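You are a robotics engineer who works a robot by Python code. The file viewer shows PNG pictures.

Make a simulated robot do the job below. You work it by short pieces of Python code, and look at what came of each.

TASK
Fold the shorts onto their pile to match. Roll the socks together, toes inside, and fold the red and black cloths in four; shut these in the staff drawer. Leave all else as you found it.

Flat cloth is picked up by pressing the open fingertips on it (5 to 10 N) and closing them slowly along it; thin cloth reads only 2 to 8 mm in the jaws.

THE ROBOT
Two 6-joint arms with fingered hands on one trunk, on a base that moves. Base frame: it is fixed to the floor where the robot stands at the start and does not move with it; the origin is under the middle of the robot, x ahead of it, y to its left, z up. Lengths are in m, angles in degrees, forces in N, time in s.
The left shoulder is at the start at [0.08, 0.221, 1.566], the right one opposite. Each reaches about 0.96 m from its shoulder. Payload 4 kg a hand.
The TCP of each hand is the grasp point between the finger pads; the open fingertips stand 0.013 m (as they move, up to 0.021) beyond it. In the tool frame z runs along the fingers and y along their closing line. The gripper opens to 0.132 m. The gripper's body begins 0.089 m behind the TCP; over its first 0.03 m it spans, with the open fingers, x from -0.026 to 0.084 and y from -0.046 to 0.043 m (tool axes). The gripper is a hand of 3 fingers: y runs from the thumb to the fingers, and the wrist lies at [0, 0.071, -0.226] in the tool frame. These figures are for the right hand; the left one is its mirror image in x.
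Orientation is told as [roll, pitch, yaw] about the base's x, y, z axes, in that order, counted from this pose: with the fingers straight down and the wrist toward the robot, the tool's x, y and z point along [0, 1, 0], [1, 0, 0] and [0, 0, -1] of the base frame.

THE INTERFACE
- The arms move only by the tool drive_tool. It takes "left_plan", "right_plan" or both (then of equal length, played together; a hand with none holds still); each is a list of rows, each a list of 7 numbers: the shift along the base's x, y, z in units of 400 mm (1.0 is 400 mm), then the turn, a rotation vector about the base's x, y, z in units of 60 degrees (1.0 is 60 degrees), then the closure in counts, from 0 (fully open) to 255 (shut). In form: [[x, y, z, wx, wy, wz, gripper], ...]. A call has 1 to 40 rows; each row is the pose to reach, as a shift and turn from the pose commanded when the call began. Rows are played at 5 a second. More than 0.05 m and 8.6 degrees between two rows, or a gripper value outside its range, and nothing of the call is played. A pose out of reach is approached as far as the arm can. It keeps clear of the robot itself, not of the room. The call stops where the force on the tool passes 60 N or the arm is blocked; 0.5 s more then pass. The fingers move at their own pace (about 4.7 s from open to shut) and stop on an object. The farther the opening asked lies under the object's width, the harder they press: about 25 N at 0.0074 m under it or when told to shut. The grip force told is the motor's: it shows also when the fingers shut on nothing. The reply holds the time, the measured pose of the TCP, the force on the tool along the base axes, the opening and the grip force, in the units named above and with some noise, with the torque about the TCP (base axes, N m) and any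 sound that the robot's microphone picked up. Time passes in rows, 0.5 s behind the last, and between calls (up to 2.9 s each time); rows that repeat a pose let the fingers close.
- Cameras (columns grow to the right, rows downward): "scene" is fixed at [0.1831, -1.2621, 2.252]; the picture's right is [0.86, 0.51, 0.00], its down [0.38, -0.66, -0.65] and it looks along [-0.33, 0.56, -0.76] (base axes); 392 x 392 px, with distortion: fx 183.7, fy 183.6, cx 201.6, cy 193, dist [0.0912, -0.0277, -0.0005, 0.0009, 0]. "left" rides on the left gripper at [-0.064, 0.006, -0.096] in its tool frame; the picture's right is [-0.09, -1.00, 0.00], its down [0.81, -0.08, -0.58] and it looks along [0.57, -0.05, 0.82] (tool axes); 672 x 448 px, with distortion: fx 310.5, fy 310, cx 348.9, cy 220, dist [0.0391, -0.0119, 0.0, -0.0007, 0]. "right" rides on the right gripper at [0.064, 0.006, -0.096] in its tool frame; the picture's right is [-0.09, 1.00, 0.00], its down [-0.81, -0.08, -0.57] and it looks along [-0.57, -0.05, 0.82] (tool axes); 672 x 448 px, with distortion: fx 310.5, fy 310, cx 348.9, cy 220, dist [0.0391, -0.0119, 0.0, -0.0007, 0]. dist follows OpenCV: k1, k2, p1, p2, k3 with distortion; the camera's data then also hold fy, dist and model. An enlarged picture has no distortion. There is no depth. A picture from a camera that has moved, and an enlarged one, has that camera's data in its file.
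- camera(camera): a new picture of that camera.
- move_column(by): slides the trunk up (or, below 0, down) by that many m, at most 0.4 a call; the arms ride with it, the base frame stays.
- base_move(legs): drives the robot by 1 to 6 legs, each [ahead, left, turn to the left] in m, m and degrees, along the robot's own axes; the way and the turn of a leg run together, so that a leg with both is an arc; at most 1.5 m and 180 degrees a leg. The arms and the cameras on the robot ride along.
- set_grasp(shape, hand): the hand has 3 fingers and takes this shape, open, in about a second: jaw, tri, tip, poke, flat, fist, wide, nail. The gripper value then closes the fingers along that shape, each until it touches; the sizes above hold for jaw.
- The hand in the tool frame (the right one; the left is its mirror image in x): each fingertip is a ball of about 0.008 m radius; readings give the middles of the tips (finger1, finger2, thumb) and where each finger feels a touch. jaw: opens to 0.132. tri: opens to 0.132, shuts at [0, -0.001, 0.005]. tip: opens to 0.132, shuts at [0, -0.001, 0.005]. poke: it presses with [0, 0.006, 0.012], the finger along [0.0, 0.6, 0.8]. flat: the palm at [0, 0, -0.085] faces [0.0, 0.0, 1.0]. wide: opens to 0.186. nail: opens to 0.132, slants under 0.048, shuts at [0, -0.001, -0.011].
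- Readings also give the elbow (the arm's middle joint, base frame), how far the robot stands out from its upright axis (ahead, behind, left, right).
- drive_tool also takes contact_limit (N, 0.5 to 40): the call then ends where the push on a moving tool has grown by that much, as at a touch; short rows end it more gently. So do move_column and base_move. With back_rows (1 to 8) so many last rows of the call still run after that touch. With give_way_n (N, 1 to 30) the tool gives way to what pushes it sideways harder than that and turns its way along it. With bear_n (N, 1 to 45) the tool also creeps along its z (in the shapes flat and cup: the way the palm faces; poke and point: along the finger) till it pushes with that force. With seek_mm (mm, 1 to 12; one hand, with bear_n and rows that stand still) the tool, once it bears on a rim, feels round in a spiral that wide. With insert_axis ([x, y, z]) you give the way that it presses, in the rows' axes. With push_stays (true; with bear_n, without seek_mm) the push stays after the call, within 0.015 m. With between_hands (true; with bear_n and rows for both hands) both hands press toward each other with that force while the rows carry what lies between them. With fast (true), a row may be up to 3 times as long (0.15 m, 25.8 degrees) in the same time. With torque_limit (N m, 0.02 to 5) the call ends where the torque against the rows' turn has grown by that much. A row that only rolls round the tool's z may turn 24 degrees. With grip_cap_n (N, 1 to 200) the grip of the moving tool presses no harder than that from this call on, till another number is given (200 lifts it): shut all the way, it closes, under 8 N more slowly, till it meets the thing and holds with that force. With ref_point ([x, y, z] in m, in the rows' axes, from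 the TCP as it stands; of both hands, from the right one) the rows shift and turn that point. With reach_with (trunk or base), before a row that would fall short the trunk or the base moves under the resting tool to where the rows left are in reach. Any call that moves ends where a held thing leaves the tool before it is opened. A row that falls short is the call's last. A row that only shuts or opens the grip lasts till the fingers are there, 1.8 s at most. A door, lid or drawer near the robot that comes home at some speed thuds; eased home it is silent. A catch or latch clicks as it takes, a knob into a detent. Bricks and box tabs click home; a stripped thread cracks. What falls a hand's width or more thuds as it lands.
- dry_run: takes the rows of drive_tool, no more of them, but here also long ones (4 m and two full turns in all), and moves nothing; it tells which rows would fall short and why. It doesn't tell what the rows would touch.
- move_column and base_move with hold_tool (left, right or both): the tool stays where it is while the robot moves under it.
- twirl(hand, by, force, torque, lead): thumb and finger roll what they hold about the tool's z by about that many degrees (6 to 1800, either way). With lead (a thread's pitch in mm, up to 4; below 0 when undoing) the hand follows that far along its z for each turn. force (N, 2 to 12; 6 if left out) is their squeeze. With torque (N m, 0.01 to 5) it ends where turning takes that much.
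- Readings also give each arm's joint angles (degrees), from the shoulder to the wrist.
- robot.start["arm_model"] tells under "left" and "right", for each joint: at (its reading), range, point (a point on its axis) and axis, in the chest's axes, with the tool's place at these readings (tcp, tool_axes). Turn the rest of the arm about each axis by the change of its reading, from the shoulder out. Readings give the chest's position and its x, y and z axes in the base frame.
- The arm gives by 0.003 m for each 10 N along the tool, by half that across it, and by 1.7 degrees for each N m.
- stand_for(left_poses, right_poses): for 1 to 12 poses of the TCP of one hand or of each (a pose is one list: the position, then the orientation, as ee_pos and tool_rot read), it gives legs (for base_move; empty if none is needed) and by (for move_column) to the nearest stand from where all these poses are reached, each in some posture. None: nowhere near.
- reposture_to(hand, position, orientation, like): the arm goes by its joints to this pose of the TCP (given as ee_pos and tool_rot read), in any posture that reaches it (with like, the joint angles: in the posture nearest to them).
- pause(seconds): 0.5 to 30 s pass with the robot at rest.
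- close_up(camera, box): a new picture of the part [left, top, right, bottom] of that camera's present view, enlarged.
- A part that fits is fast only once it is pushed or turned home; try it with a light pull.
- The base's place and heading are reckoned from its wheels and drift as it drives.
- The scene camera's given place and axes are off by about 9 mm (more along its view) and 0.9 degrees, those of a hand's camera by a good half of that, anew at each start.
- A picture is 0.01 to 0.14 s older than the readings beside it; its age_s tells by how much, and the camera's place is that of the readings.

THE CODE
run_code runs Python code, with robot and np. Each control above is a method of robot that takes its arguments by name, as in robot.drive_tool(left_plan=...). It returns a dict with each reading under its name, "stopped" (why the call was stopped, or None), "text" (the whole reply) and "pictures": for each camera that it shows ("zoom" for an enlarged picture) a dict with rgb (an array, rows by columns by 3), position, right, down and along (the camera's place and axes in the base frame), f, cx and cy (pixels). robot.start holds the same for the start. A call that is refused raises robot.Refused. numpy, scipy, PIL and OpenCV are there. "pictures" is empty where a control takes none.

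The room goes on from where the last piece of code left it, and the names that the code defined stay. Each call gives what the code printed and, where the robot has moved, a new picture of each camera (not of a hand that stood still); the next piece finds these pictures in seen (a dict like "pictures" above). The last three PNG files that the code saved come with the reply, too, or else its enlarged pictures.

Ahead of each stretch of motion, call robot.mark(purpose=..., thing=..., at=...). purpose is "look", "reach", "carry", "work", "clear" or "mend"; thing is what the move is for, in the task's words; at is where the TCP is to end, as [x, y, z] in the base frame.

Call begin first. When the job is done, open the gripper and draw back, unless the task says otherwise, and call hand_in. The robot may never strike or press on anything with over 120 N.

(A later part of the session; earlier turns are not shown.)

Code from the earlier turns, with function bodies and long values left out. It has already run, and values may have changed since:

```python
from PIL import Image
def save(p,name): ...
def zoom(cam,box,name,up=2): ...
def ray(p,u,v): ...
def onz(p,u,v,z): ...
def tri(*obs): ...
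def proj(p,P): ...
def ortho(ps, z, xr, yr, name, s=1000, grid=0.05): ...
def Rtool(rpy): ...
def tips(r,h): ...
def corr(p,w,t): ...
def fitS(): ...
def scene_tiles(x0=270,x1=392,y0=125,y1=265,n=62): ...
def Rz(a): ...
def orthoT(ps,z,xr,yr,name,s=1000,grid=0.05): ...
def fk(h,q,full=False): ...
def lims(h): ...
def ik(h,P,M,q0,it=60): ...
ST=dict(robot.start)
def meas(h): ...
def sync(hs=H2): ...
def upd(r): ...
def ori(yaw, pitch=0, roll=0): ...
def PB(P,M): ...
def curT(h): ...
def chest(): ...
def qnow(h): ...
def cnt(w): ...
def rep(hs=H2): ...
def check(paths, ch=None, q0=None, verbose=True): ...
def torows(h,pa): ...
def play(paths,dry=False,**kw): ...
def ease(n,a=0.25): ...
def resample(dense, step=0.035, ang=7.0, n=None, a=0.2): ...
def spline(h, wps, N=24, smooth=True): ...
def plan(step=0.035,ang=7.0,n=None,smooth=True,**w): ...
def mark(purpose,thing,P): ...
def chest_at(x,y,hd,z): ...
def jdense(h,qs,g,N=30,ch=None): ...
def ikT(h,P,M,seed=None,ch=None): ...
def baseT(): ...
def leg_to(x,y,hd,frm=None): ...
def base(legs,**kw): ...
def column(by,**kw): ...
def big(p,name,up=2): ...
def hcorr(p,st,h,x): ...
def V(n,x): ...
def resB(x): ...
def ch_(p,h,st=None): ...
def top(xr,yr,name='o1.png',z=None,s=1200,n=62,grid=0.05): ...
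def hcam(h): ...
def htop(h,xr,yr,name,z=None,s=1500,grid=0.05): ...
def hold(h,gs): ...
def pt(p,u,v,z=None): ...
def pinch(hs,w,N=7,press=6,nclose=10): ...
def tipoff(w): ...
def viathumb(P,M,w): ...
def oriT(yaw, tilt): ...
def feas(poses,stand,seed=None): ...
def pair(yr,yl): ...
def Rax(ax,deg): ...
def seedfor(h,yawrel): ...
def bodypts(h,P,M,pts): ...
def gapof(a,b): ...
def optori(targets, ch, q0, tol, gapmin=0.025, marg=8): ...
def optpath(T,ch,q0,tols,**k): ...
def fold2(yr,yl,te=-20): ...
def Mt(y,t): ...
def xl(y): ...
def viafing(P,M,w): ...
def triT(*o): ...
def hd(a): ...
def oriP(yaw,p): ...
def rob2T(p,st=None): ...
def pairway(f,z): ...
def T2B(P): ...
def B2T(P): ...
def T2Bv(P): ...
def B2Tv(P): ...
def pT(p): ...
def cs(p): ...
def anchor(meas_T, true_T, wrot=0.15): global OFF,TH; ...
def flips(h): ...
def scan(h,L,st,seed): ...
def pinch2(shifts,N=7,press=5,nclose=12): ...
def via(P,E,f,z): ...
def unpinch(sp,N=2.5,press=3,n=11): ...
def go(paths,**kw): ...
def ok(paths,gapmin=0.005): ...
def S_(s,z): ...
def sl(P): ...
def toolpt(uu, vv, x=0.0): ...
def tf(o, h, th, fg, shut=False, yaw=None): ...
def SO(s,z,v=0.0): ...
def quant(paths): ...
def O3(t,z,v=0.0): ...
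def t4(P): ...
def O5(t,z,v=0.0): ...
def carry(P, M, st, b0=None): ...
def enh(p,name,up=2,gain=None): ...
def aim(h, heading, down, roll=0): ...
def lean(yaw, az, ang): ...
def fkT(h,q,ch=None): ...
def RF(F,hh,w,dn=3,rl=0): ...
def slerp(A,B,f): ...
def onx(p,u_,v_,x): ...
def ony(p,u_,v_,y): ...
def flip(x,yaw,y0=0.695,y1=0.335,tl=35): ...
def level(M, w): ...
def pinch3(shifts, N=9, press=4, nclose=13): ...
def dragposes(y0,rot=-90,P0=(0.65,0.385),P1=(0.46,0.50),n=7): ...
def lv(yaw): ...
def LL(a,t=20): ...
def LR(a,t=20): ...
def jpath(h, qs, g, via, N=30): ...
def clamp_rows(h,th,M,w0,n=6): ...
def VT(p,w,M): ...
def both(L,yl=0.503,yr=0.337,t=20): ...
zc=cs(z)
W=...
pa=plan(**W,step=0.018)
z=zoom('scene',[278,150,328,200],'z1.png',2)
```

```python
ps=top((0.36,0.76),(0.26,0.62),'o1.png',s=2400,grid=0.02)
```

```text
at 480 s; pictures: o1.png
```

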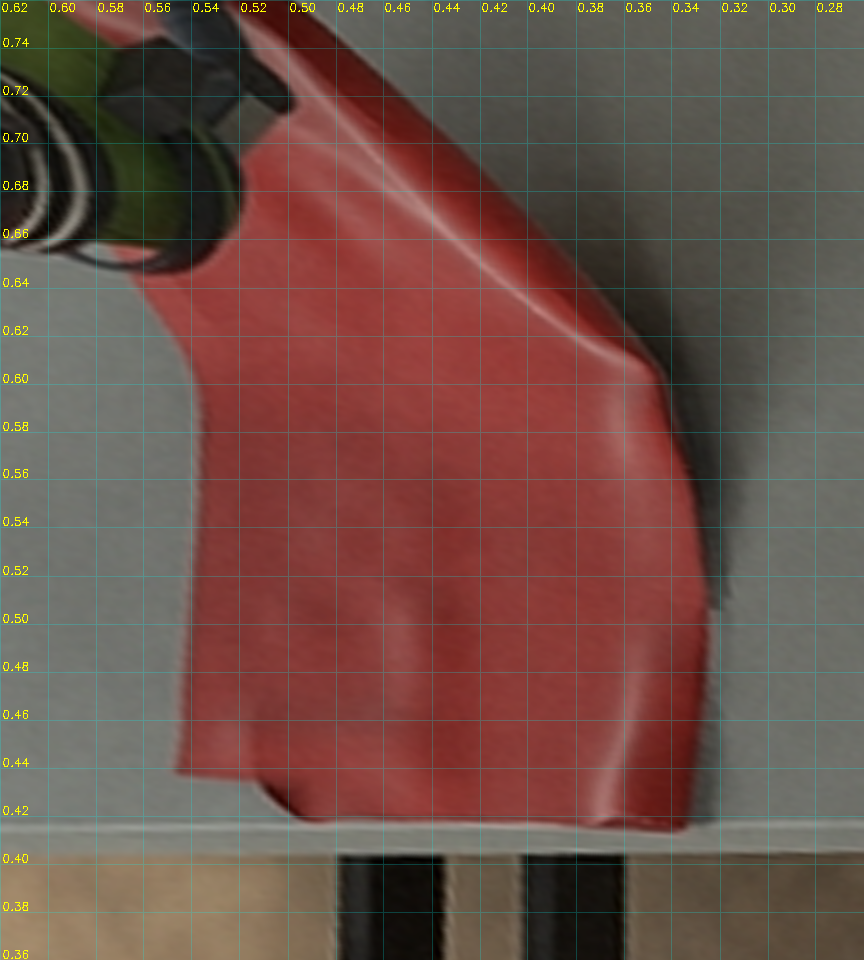

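```python
mark('work','red cloth',[0.447,0.432,0.83])
W=dict(left=[([0.66,0.506,0.955],LL(63),None),([0.585,0.51,0.94],LL(63),None),([0.505,0.513,0.893],LL(63),None),([0.458,0.515,0.832],LL(63),None)],right=[([0.648,0.341,0.955],LR(63),None),([0.572,0.345,0.942],LR(63),None),([0.492,0.348,0.895],LR(63),None),([0.444,0.35,0.832],LR(63),None)])
pa=plan(**W,step=0.02)
check(pa);go(pa);rep(['left','right'])
ps=top((0.36,0.76),(0.26,0.62),'o1.png',s=2400,grid=0.02)
```

```text
left n 18 maxerr 0.0001 bad [] margin [ 95.  70.  41. 159.  45. 159.] maxdq 6 wall 0.701 low 0.792 qend [-12.   4.  77.   3. -58.  -9.]
right n 18 maxerr 0.0001 bad [] margin [ 95.  68.  47. 158.  43. 156.] maxdq 6 wall 0.689 low 0.792 qend [-12.   2.  79.   4. -59. -10.]
 arm gap 0.063
t 484.1 stopped: None base [-0.2704, 0.386, 15.1] chest z 1.4601
  left T [0.4581 0.5153 0.8309] rot [-0.2, -62.9, -4.4] F [3.8, -3.0, -0.1] open 0.0 gf 24.9 q [-12.2   4.1  76.8   3.4 -58.2  -8.6]
  right T [0.4451 0.3505 0.8311] rot [0.0, -62.9, 35.4] F [0.4, 1.9, 0.7] open 0.0 gf 24.4 q [-11.6   2.2  79.1   4.  -58.6 -10.2]
at 484 s; pictures: scene, right, left, o1.png
```

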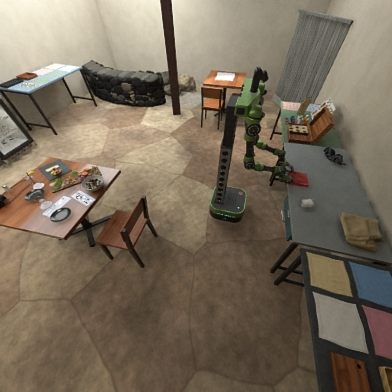

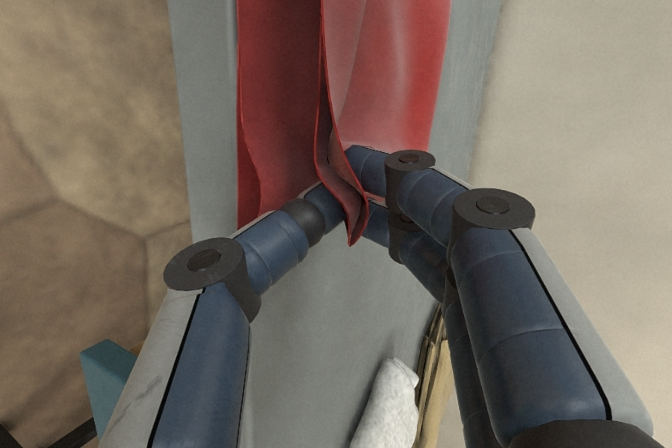

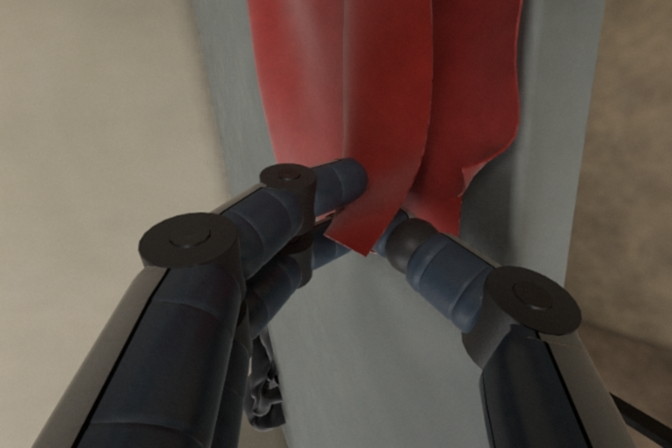

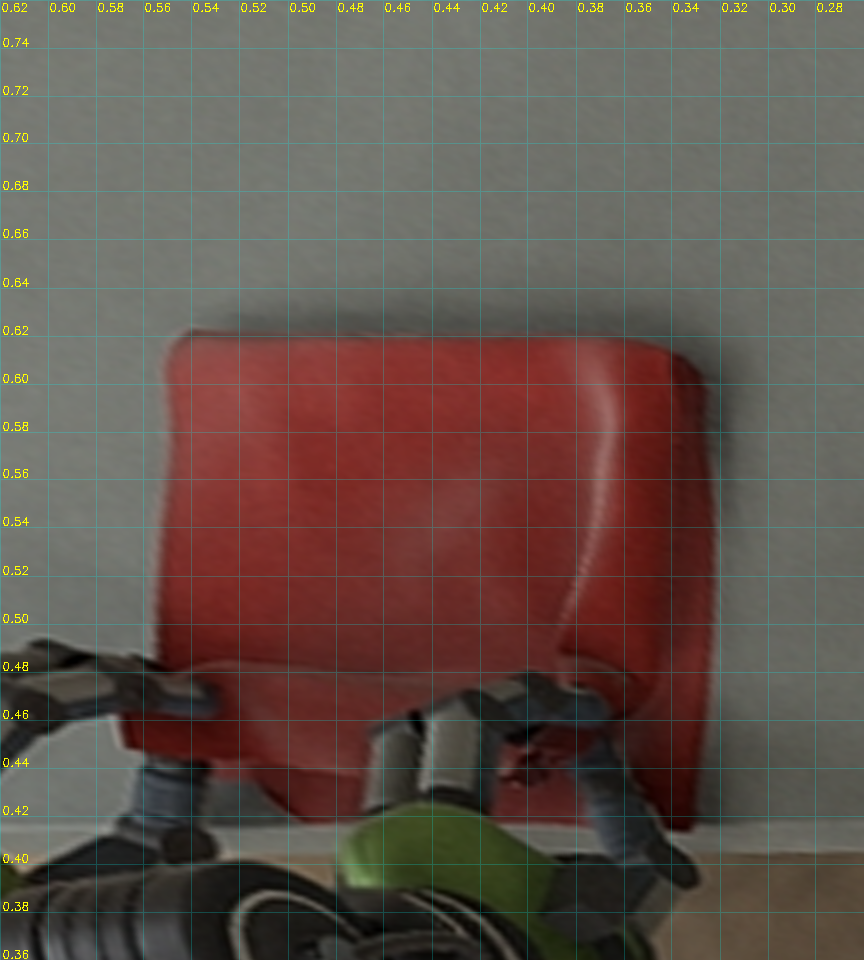

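```python
ML,MR=LL(63),LR(63)
PLf,PRf=np.array([0.452,0.515,0.8235]),np.array([0.438,0.349,0.8245])
go(plan(left=[(PLf,ML,None)],right=[(PRf,MR,None)],n=3))
mark('clear','red cloth',[0.38,0.43,0.85])
def opened(P,M,w): return viathumb(P+M@np.array([0,-0.005,0.004]),M,w)
PLo,PRo=opened(PLf,ML,0.026),opened(PRf,MR,0.026)
go(quant(plan(left=[(PLo,ML,cnt(0.026))],right=[(PRo,MR,cnt(0.026))],n=6)))
pa=plan(left=[(PLo+[-0.03,0.008,0.0],ML,None),(PLo+[-0.07,0.02,0.004],ML,None)],right=[(PRo+[-0.03,-0.008,0.0],MR,None),(PRo+[-0.065,-0.02,0.004],MR,None)],step=0.013)
check(pa);go(pa);rep(['left','right'])
ps=top((0.36,0.76),(0.26,0.62),'o1.png',s=2400,grid=0.02)
big(hcam('left'),'l1.png',2);big(hcam('right'),'r1.png',2)
```

```text
left n 7 maxerr 0.0001 bad [] margin [ 95.  59.  56. 160.  54. 163.] maxdq 2 wall 0.469 low 0.798 qend [-12.  -7.  91.   4. -61.  -9.]
right n 7 maxerr 0.0000 bad [] margin [ 95.  58.  55. 160.  54. 161.] maxdq 2 wall 0.454 low 0.799 qend [-11.  -8.  92.   4. -61. -11.]
 arm gap 0.063
t 492.2 stopped: None base [-0.2704, 0.386, 15.1] chest z 1.4601
  left T [0.3904 0.5326 0.8412] rot [-0.1, -62.8, -4.5] F [4.1, -1.4, -0.6] open 0.0264 gf 0.1 q [-11.8  -7.   90.6   3.4 -60.9  -8.8]
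  right T [0.381  0.332  0.8429] rot [0.0, -62.8, 35.5] F [0.9, 0.6, 0.0] open 0.0264 gf 0.1 q [-10.6  -8.3  92.2   4.3 -61.3 -11.2]
at 492 s; pictures: scene, right, left, o1.png, l1.png, r1.png
```

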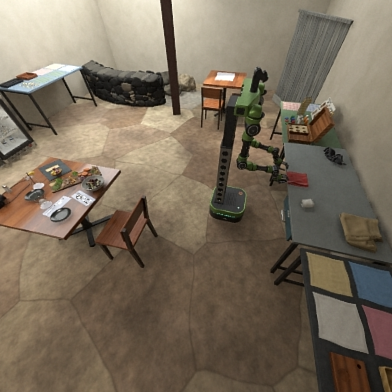

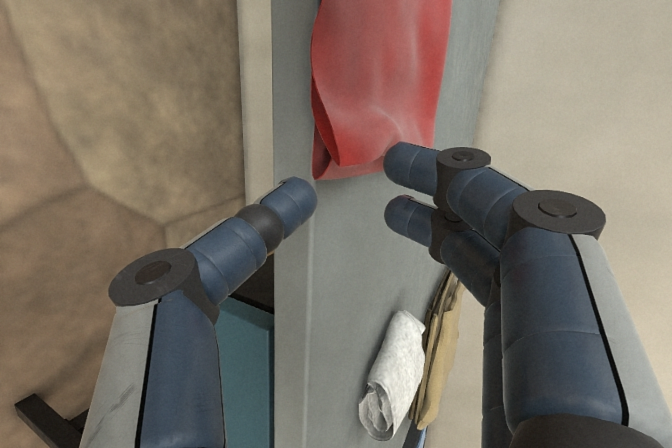

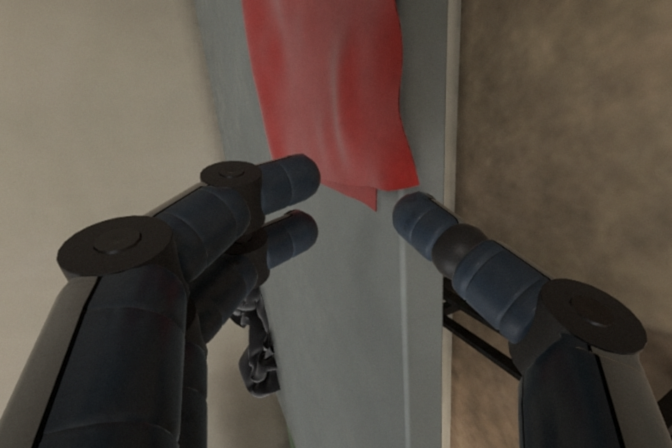

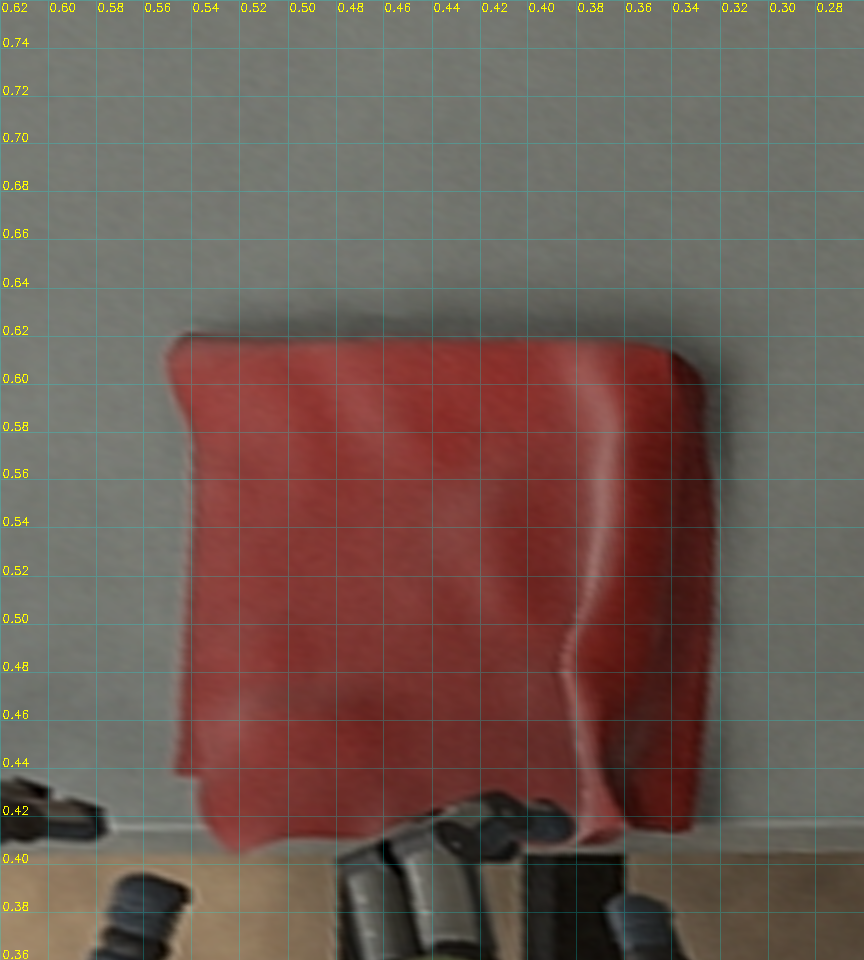

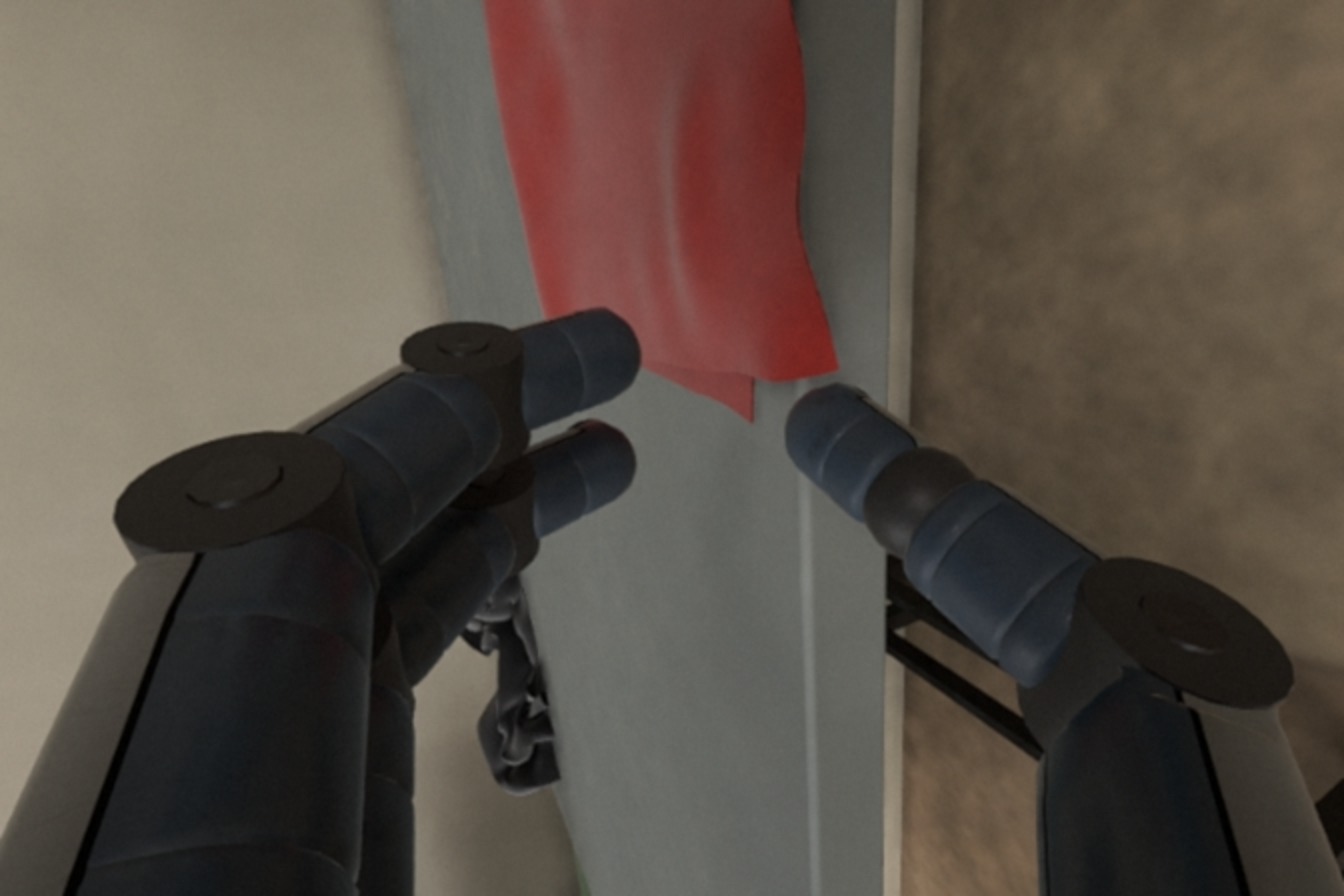

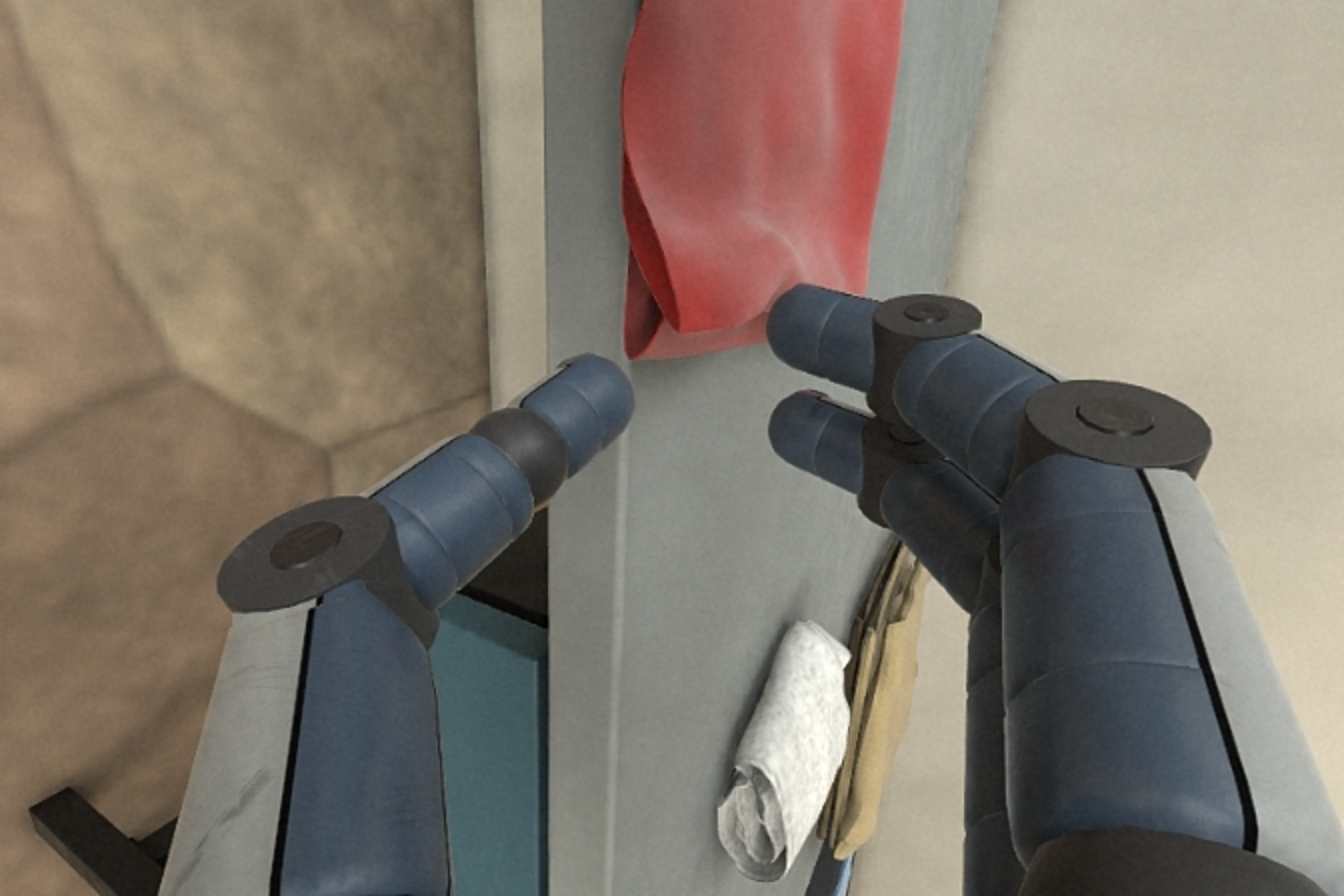

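```python
z=zoom('scene',[322,142,350,170],'z1.png',2);enh(z,'z1.png',3,gain=2.2)
zb=cs(z);zb['up']=3
ps=top((0.82,1.13),(0.75,1.18),'o1.png',z=0.815,s=2400,grid=0.02)
im=np.array(Image.open('o1.png')).astype(float);Image.fromarray(np.clip(im*1.9,0,255).astype(np.uint8)).save('o1.png')
pl5=hcam('left');z2=zoom('left',[215,290,335,410],'z2.png',2);enh(z2,'z2.png',2,gain=2.5)
```

```text
at 492 s; pictures: z1.png, o1.png, z2.png
```

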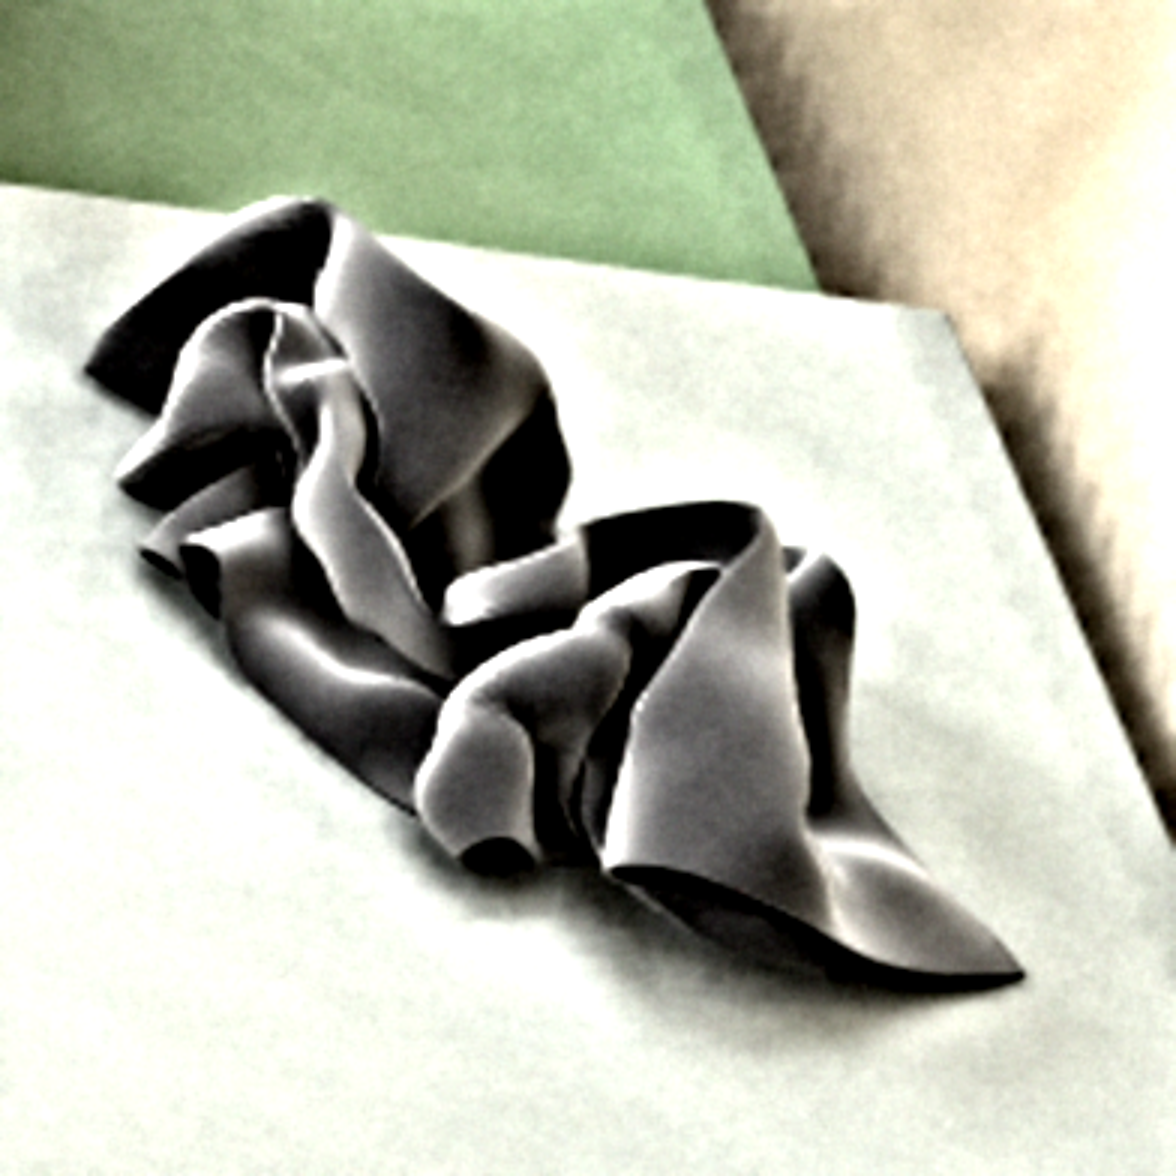

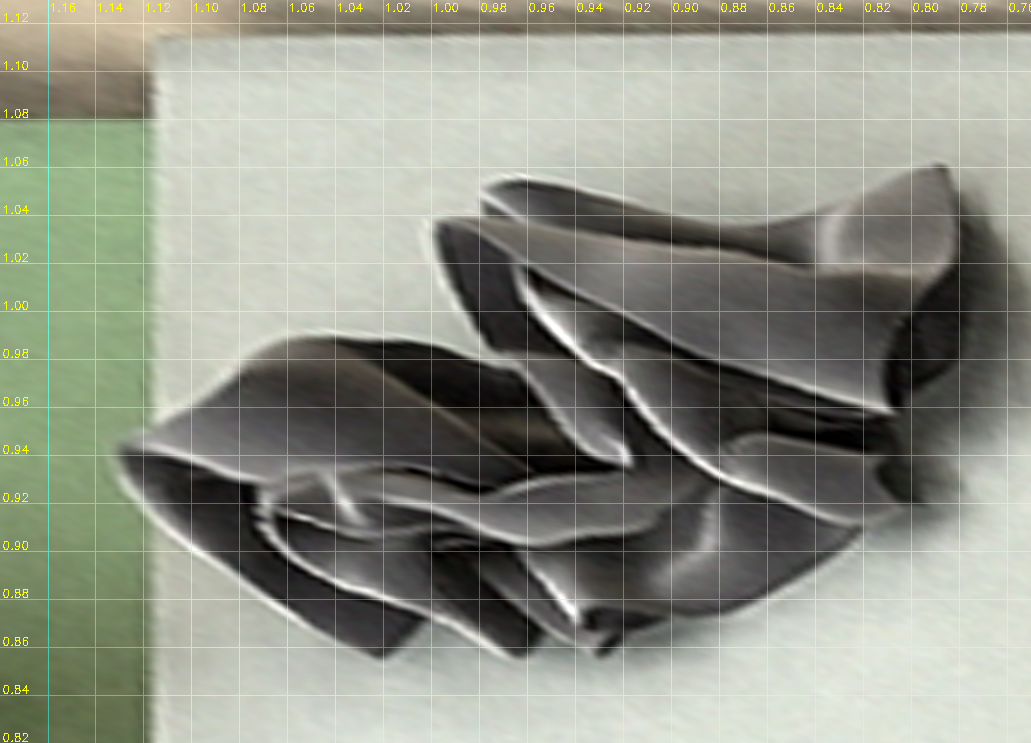

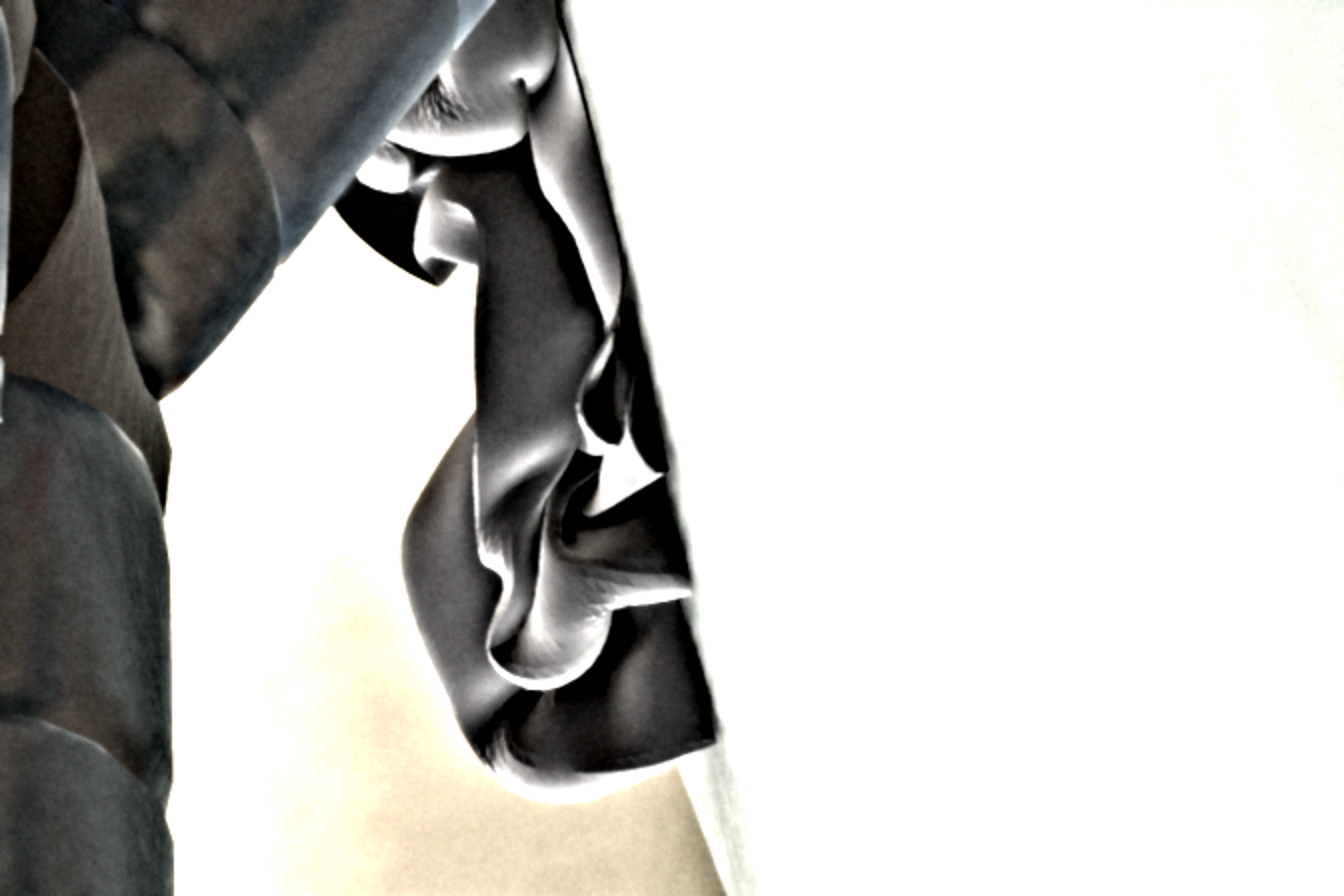

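```python
for hh,a in [(60,50),(75,50),(90,50),(105,50)]:
    P=[([1.0,0.75,0.86],lean(hh,hh,a)),([1.0,0.81,0.83],lean(hh,hh,a)),([1.045,0.81,0.82],lean(hh,hh,a)),([1.0,0.80,1.05],lean(hh,hh,a))]
    res=[]
    for x in (0.30,0.36,0.42):
        for y in (0.25,0.35,0.45,0.55):
            for h0 in (0,15):
                m=scan('left',P,(x,y,h0,1.46),np.array([10,30,50,50,-60,-30.]))
                res.append((min(m),x,y,h0))
    print(hh,a,sorted(res,reverse=True)[:5])
```

```text
60 50 [(6, 0.36, 0.35, 0), (5, 0.42, 0.35, 15), (5, 0.42, 0.25, 0), (3, 0.42, 0.45, 15), (3, 0.36, 0.45, 0)]
75 50 [(5, 0.42, 0.25, 0), (1, 0.42, 0.35, 0), (-3, 0.42, 0.45, 15), (-3, 0.36, 0.45, 0), (-4, 0.42, 0.45, 0)]
90 50 [(1, 0.42, 0.35, 0), (-6, 0.42, 0.45, 0), (-12, 0.42, 0.55, 0), (-31, 0.36, 0.55, 0), (-32, 0.42, 0.55, 15)]
105 50 [(-51, 0.42, 0.45, 15), (-52, 0.36, 0.45, 0), (-57, 0.42, 0.35, 15), (-94, 0.36, 0.45, 15), (-95, 0.3, 0.45, 0)]
at 492 s; pictures: none, as the robot has not moved
```

```python
for hh,a in [(45,50),(60,50),(75,50),(90,50),(75,62),(90,62)]:
    P=[([1.0,0.75,0.86],lean(hh,hh,a)),([1.0,0.81,0.83],lean(hh,hh,a)),([1.045,0.81,0.82],lean(hh,hh,a)),([1.0,0.80,1.0],lean(hh,hh,a))]
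    res=[]
    for x in (0.30,0.38,0.44):
        for y in (0.25,0.35,0.45,0.55,0.65):
            for h0 in (0,20):
                for z_ in (1.40,1.46,1.52):
                    m=scan('left',P,(x,y,h0,z_),np.array([10,30,50,50,-60,-30.]))
                    res.append((min(m),x,y,h0,z_))
    res.sort(reverse=True);print(hh,a,res[:4])
    st=res[0][1:];print('   ',[ikT('left',p,m,np.array([10,30,50,50,-60,-30.]),chest_at(*st)).round().tolist() for p,m in P[2:]])
```

```text
45 50 [(22, 0.44, 0.25, 0, 1.52), (20, 0.38, 0.45, 0, 1.52), (19, 0.44, 0.35, 0, 1.52), (18, 0.38, 0.55, 0, 1.52)]
    [[30.0, 30.0, 31.0, -3.0, -52.0, 17.0], [31.0, 12.0, 90.0, -2.0, -93.0, 13.0]]
60 50 [(18, 0.44, 0.35, 0, 1.52), (16, 0.44, 0.45, 0, 1.52), (14, 0.44, 0.55, 0, 1.52), (13, 0.44, 0.65, 0, 1.52)]
    [[16.0, 23.0, 43.0, -8.0, -59.0, 48.0], [16.0, 9.0, 95.0, -7.0, -96.0, 43.0]]
75 50 [(17, 0.44, 0.35, 0, 1.52), (14, 0.44, 0.45, 0, 1.52), (13, 0.44, 0.55, 0, 1.52), (12, 0.38, 0.35, 0, 1.46)]
    [[13.0, 32.0, 28.0, -11.0, -56.0, 67.0], [13.0, 13.0, 89.0, -9.0, -97.0, 60.0]]
90 50 [(11, 0.44, 0.25, 0, 1.46), (7, 0.44, 0.35, 0, 1.46), (4, 0.44, 0.45, 0, 1.46), (3, 0.44, 0.65, 0, 1.46)]
    [[22.0, 44.0, 17.0, -11.0, -58.0, 74.0], [23.0, 24.0, 84.0, -10.0, -103.0, 65.0]]
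75 62 [(22, 0.44, 0.25, 0, 1.46), (17, 0.44, 0.25, 20, 1.4), (16, 0.44, 0.35, 0, 1.46), (16, 0.38, 0.25, 0, 1.4)]
    [[20.0, 29.0, 39.0, -21.0, -57.0, 65.0], [21.0, 15.0, 92.0, -18.0, -93.0, 51.0]]
90 62 [(13, 0.44, 0.35, 0, 1.46), (10, 0.44, 0.25, 0, 1.4), (8, 0.44, 0.45, 0, 1.46), (5, 0.44, 0.55, 0, 1.46)]
    [[8.0, 34.0, 30.0, -25.0, -63.0, 93.0], [8.0, 17.0, 88.0, -22.0, -102.0, 77.0]]
at 492 s; pictures: none, as the robot has not moved
```

```python
for st in [(0.42,0.50,0,1.46),(0.42,0.60,0,1.46),(0.38,0.55,0,1.46)]:
  for hh,a in [(60,50),(75,50),(75,58)]:
    P=[([1.0,0.75,0.86],lean(hh,hh,a)),([1.0,0.81,0.83],lean(hh,hh,a)),([1.045,0.81,0.82],lean(hh,hh,a))]
    print(st,hh,a,scan('left',P,st,np.array([10,30,50,-10,-60,40.])))
st=(0.42,0.55,0)
PLv,MLv=carry([0.985,0.72,0.92],lean(60,60,52),st)
print(PLv)
pa=quant(plan(left=[([0.385,0.57,0.89],lean(15,15,60),None),(PLv,MLv,cnt(0.045))],right=[([0.34,0.29,0.89],LR(66,15),None),([0.30,0.24,0.95],LR(72,10),None)],step=0.025,ang=7))
check(pa)
```

```text
(0.42, 0.5, 0, 1.46) 60 50 [28, 34, 39]
(0.42, 0.5, 0, 1.46) 75 50 [27, 33, 40]
(0.42, 0.5, 0, 1.46) 75 58 [30, 37, 44]
(0.42, 0.6, 0, 1.46) 60 50 [28, 33, 39]
(0.42, 0.6, 0, 1.46) 75 50 [28, 33, 40]
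(0.42, 0.6, 0, 1.46) 75 58 [30, 35, 34]
(0.38, 0.55, 0, 1.46) 60 50 [31, 36, 44]
(0.38, 0.55, 0, 1.46) 75 50 [31, 37, 25]
(0.38, 0.55, 0, 1.46) 75 58 [34, 40, -2]
[0.39593638 0.60334958 0.92      ]
left n 14 maxerr 0.0000 bad [] margin [ 84.  58.  49. 150.  18.  92.] maxdq 9 wall 0.434 low 0.807 qend [-22.  11.  88. -12. -97.  80.]
right n 14 maxerr 0.0001 bad [] margin [ 97.  39.  27. 156.  52. 157.] maxdq 3 wall 0.393 low 0.806 qend [  3. -27. 120.   8. -61. -15.]
 arm gap 0.100
at 492 s; pictures: none, as the robot has not moved
```

```python
st=(0.40,0.55,0)
PLv,MLv=carry([0.985,0.72,0.91],lean(62,62,52),st)
mark('reach','black cloth',[0.985,0.72,0.91])
pa=quant(plan(left=[([0.39,0.57,0.885],lean(15,15,60),None),(PLv,MLv,cnt(0.045))],right=[([0.34,0.29,0.89],LR(66,15),None),([0.30,0.24,0.95],LR(72,10),None)],step=0.025,ang=7))
go(pa)
base([leg_to(*st)]);rep(['left','right'])
pl6=hcam('left');enh(pl6,'l1.png',2,gain=1.8);pr6=hcam('right')
```

```text
base T [0.3892 0.5564 0.1624] None
t 499.5 stopped: None base [0.2368, 0.6503, 15.6] chest z 1.4601
  left T [0.9765 0.7289 0.9096] rot [-0.1, -51.9, 78.1] F [2.4, 1.7, -0.8] open 0.0443 gf 0.0 q [-21.1  14.4  81.7 -11.8 -94.4  82.1]
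  right T [0.8665 0.3639 0.9504] rot [0.2, -72.0, 26.2] F [0.4, 0.7, 0.3] open 0.0264 gf 0.1 q [  2.8 -27.7 120.3   7.9 -61.5 -15. ]
at 499 s; pictures: scene, right, left, l1.png
```

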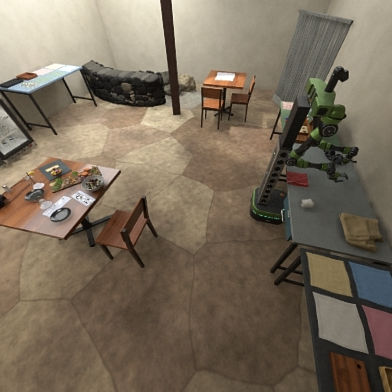

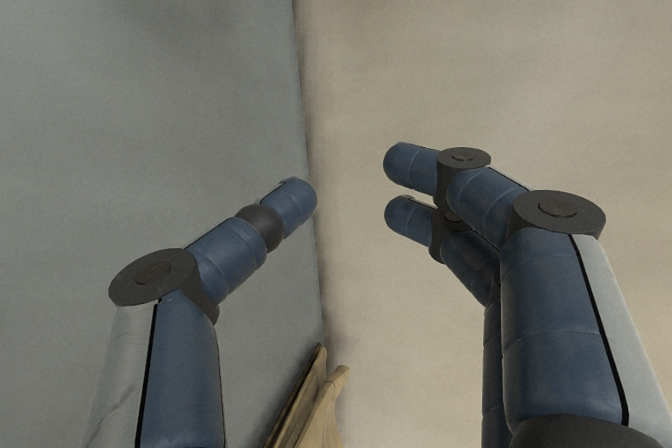

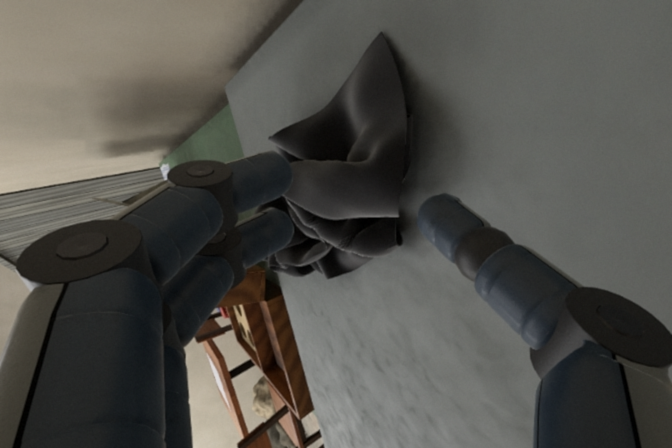

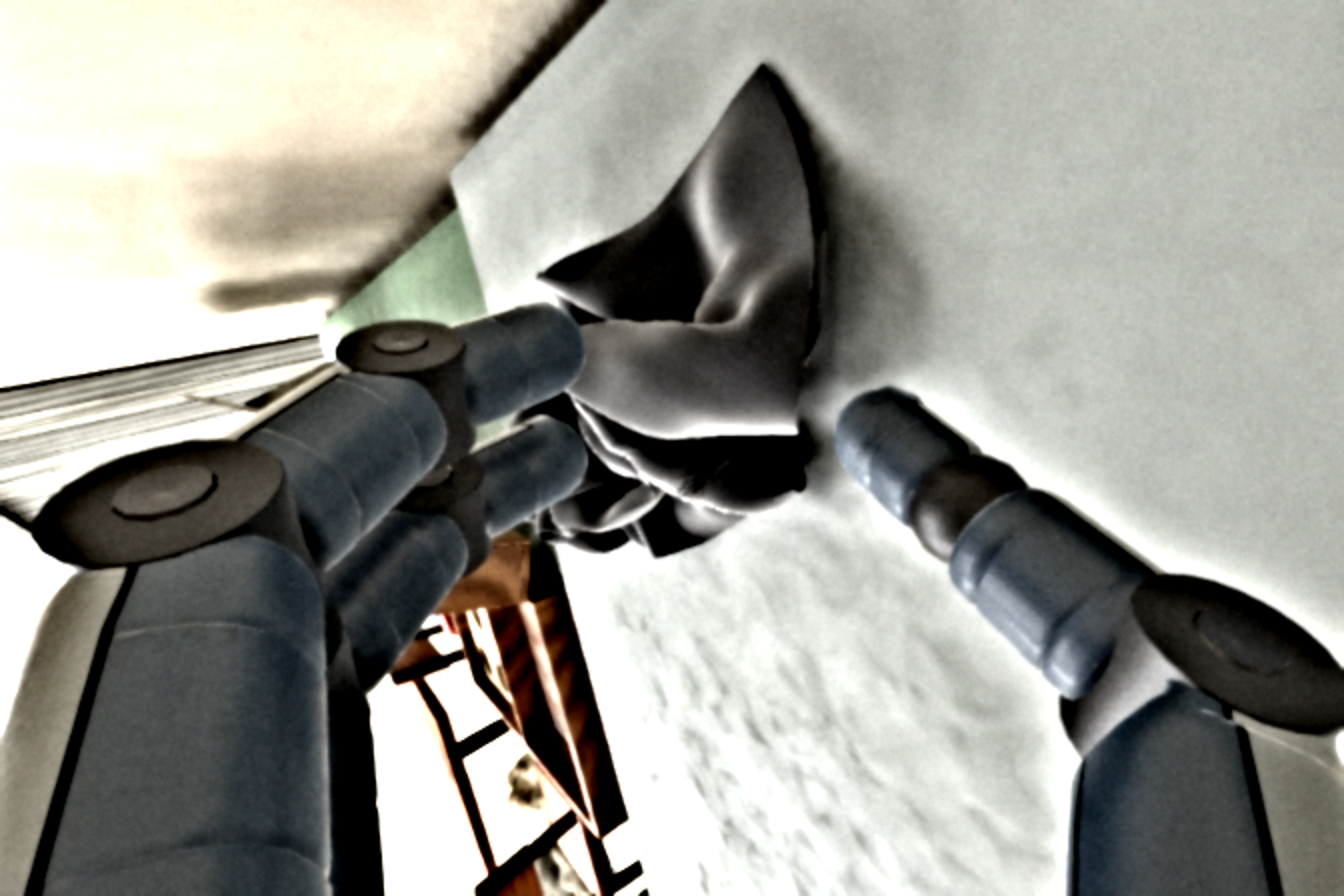

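```python
z2=zoom('left',[300,15,480,235],'z2.png',2);enh(z2,'z2.png',2,gain=2.0);z2=ch_(z2,'left');z2['up']=2
p6=dict(pl6);p6['up']=2
print('table corner hand',pt(p6,452,178,0.801),'scene',pt(zb,945,315,0.801))
print('back edge hand',pt(p6,607,0,0.801),'scene',pt(zb,1160,815,0.801))
print('corner',triT((p6,765,64),(zb,1025,975)),'on table',pt(p6,765,64,0.803),pt(zb,1025,975,0.803))
print('fold tip',triT((p6,798,434),(zb,608,868)))
```

```text
table corner hand [1.1179 1.1428 0.801 ] scene [1.1262 1.1363 0.801 ]
back edge hand [1.1255 0.8927 0.801 ] scene [1.1284 0.8919 0.801 ]
corner (array([1.0676, 0.8001, 0.807 ]), [0.002, 0.002]) on table [1.0683 0.8061 0.803 ] [1.0718 0.8034 0.803 ]
fold tip (array([0.9484, 0.7901, 0.8292]), [0.0016, 0.0016])
at 499 s; pictures: z2.png
```

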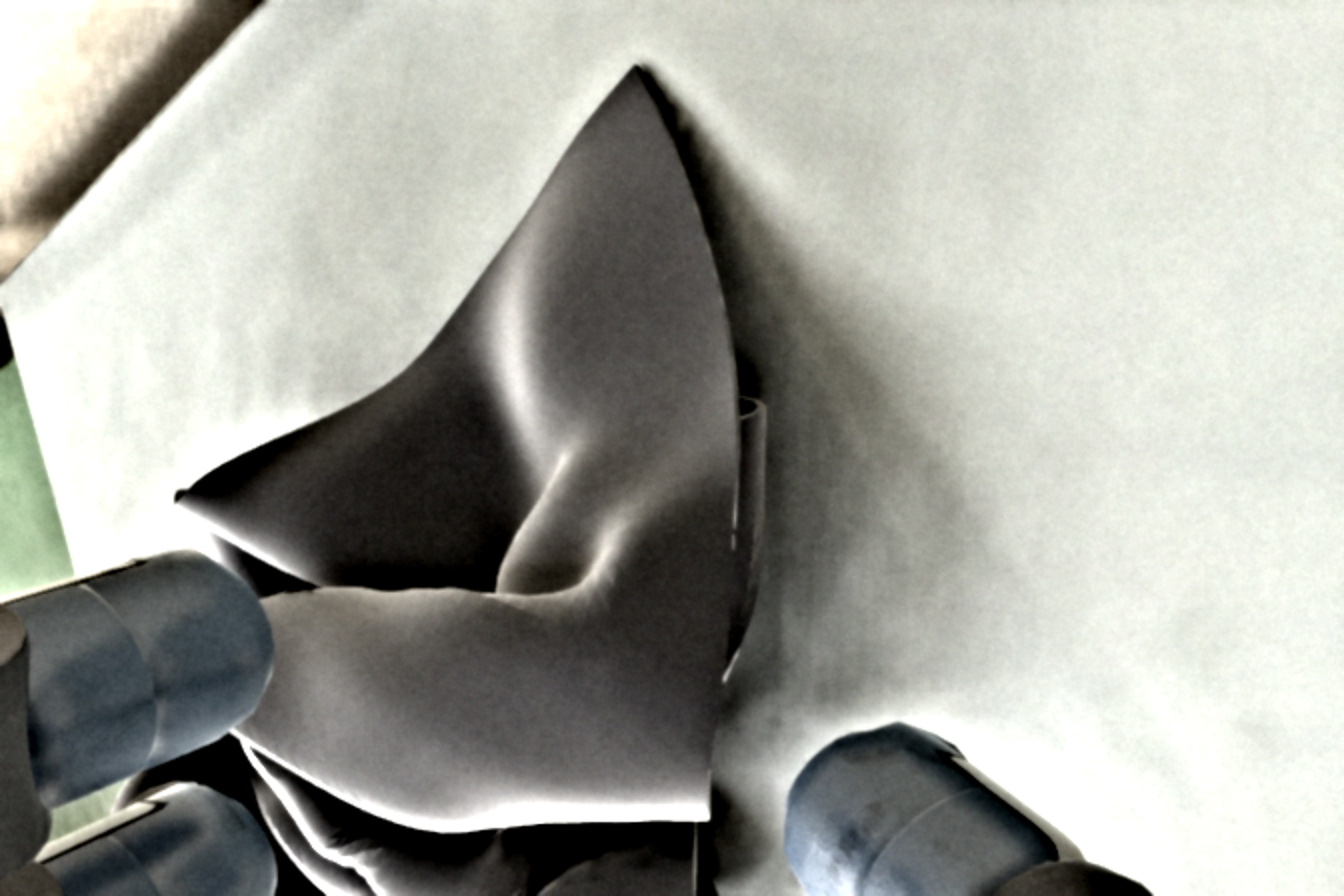

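```python
def curve_tri(pa_,pts,pb_,poly):
    poly=np.array(poly,float);t=np.linspace(0,len(poly)-1,120);Q=np.stack([np.interp(t,np.arange(len(poly)),poly[:,k]) for k in (0,1)],1)
    for u,v in pts:
        best=min((triT((pa_,u,v),(pb_,a,b)) for a,b in Q),key=lambda r:r[1][0]);print((u,v),best)
curve_tri(z2,[(660,100),(680,145),(712,250),(733,350),(738,450),(735,550),(722,690)],zb,[(1025,975),(960,975),(900,965),(850,945),(800,915),(750,893),(700,876),(650,867),(610,868)])
print('under-fold',pt(z2,766,403,0.808),pt(z2,760,560,0.808))
print('other hem',[pt(z2,u,v,0.808) for u,v in [(580,135),(520,225),(470,295),(410,368)]])
```

```text
(660, 100) (array([1.0638, 0.8073, 0.7983]), [0.0001, 0.0001])
(680, 145) (array([1.055 , 0.8026, 0.8005]), [0.0001, 0.0001])
(712, 250) (array([1.036 , 0.7918, 0.8085]), [0.0, 0.0])
(733, 350) (array([1.0193, 0.7821, 0.8178]), [0.0, 0.0])
(738, 450) (array([1.0047, 0.7769, 0.8258]), [0.0, 0.0])
(735, 550) (array([0.9909, 0.7737, 0.8331]), [0.0, 0.0])
(722, 690) (array([0.9714, 0.7764, 0.8372]), [0.0001, 0.0001])
under-fold [1.0113 0.7859 0.808 ] [0.987  0.7922 0.808 ]
other hem [array([1.0618, 0.8176, 0.808 ]), array([1.0533, 0.8375, 0.808 ]), array([1.0458, 0.8564, 0.808 ]), array([1.0375, 0.8822, 0.808 ])]
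at 499 s; pictures: none, as the robot has not moved
```

```python
mark('reach','black cloth',[1.043,0.822,0.816])
M=lean(62,62,46)
pa=quant(plan(left=[VT([0.995,0.738,0.835],0.042,M),VT([1.012,0.762,0.8105],0.042,M),VT([1.025,0.789,0.8098],0.042,M),VT([1.039,0.815,0.8105],0.034,M)],step=0.011))
check(pa);go(pa);rep(['left']);print(B2T(tips(ST,'left')).round(4))
enh(hcam('left'),'l1.png',2,gain=1.8)
```

```text
left n 18 maxerr 0.0001 bad [] margin [ 86.  81.  51. 153.  21.  90.] maxdq 2 wall 1.091 low 0.811 qend [ -6.  26.  53.  -6. -77.  68.]
t 503.4 stopped: None base [0.2369, 0.6504, 15.6] chest z 1.4601
  left T [1.0474 0.8277 0.8308] rot [0.2, -45.8, 77.3] F [2.4, -0.3, 0.2] open 0.0332 gf 0.0 q [ -5.9  25.4  54.4  -5.5 -77.7  68.5]
[[1.0669 0.8407 0.8441]
 [1.0462 0.852  0.8447]
 [1.0408 0.8149 0.8104]]
at 503 s; pictures: scene, left, l1.png
```

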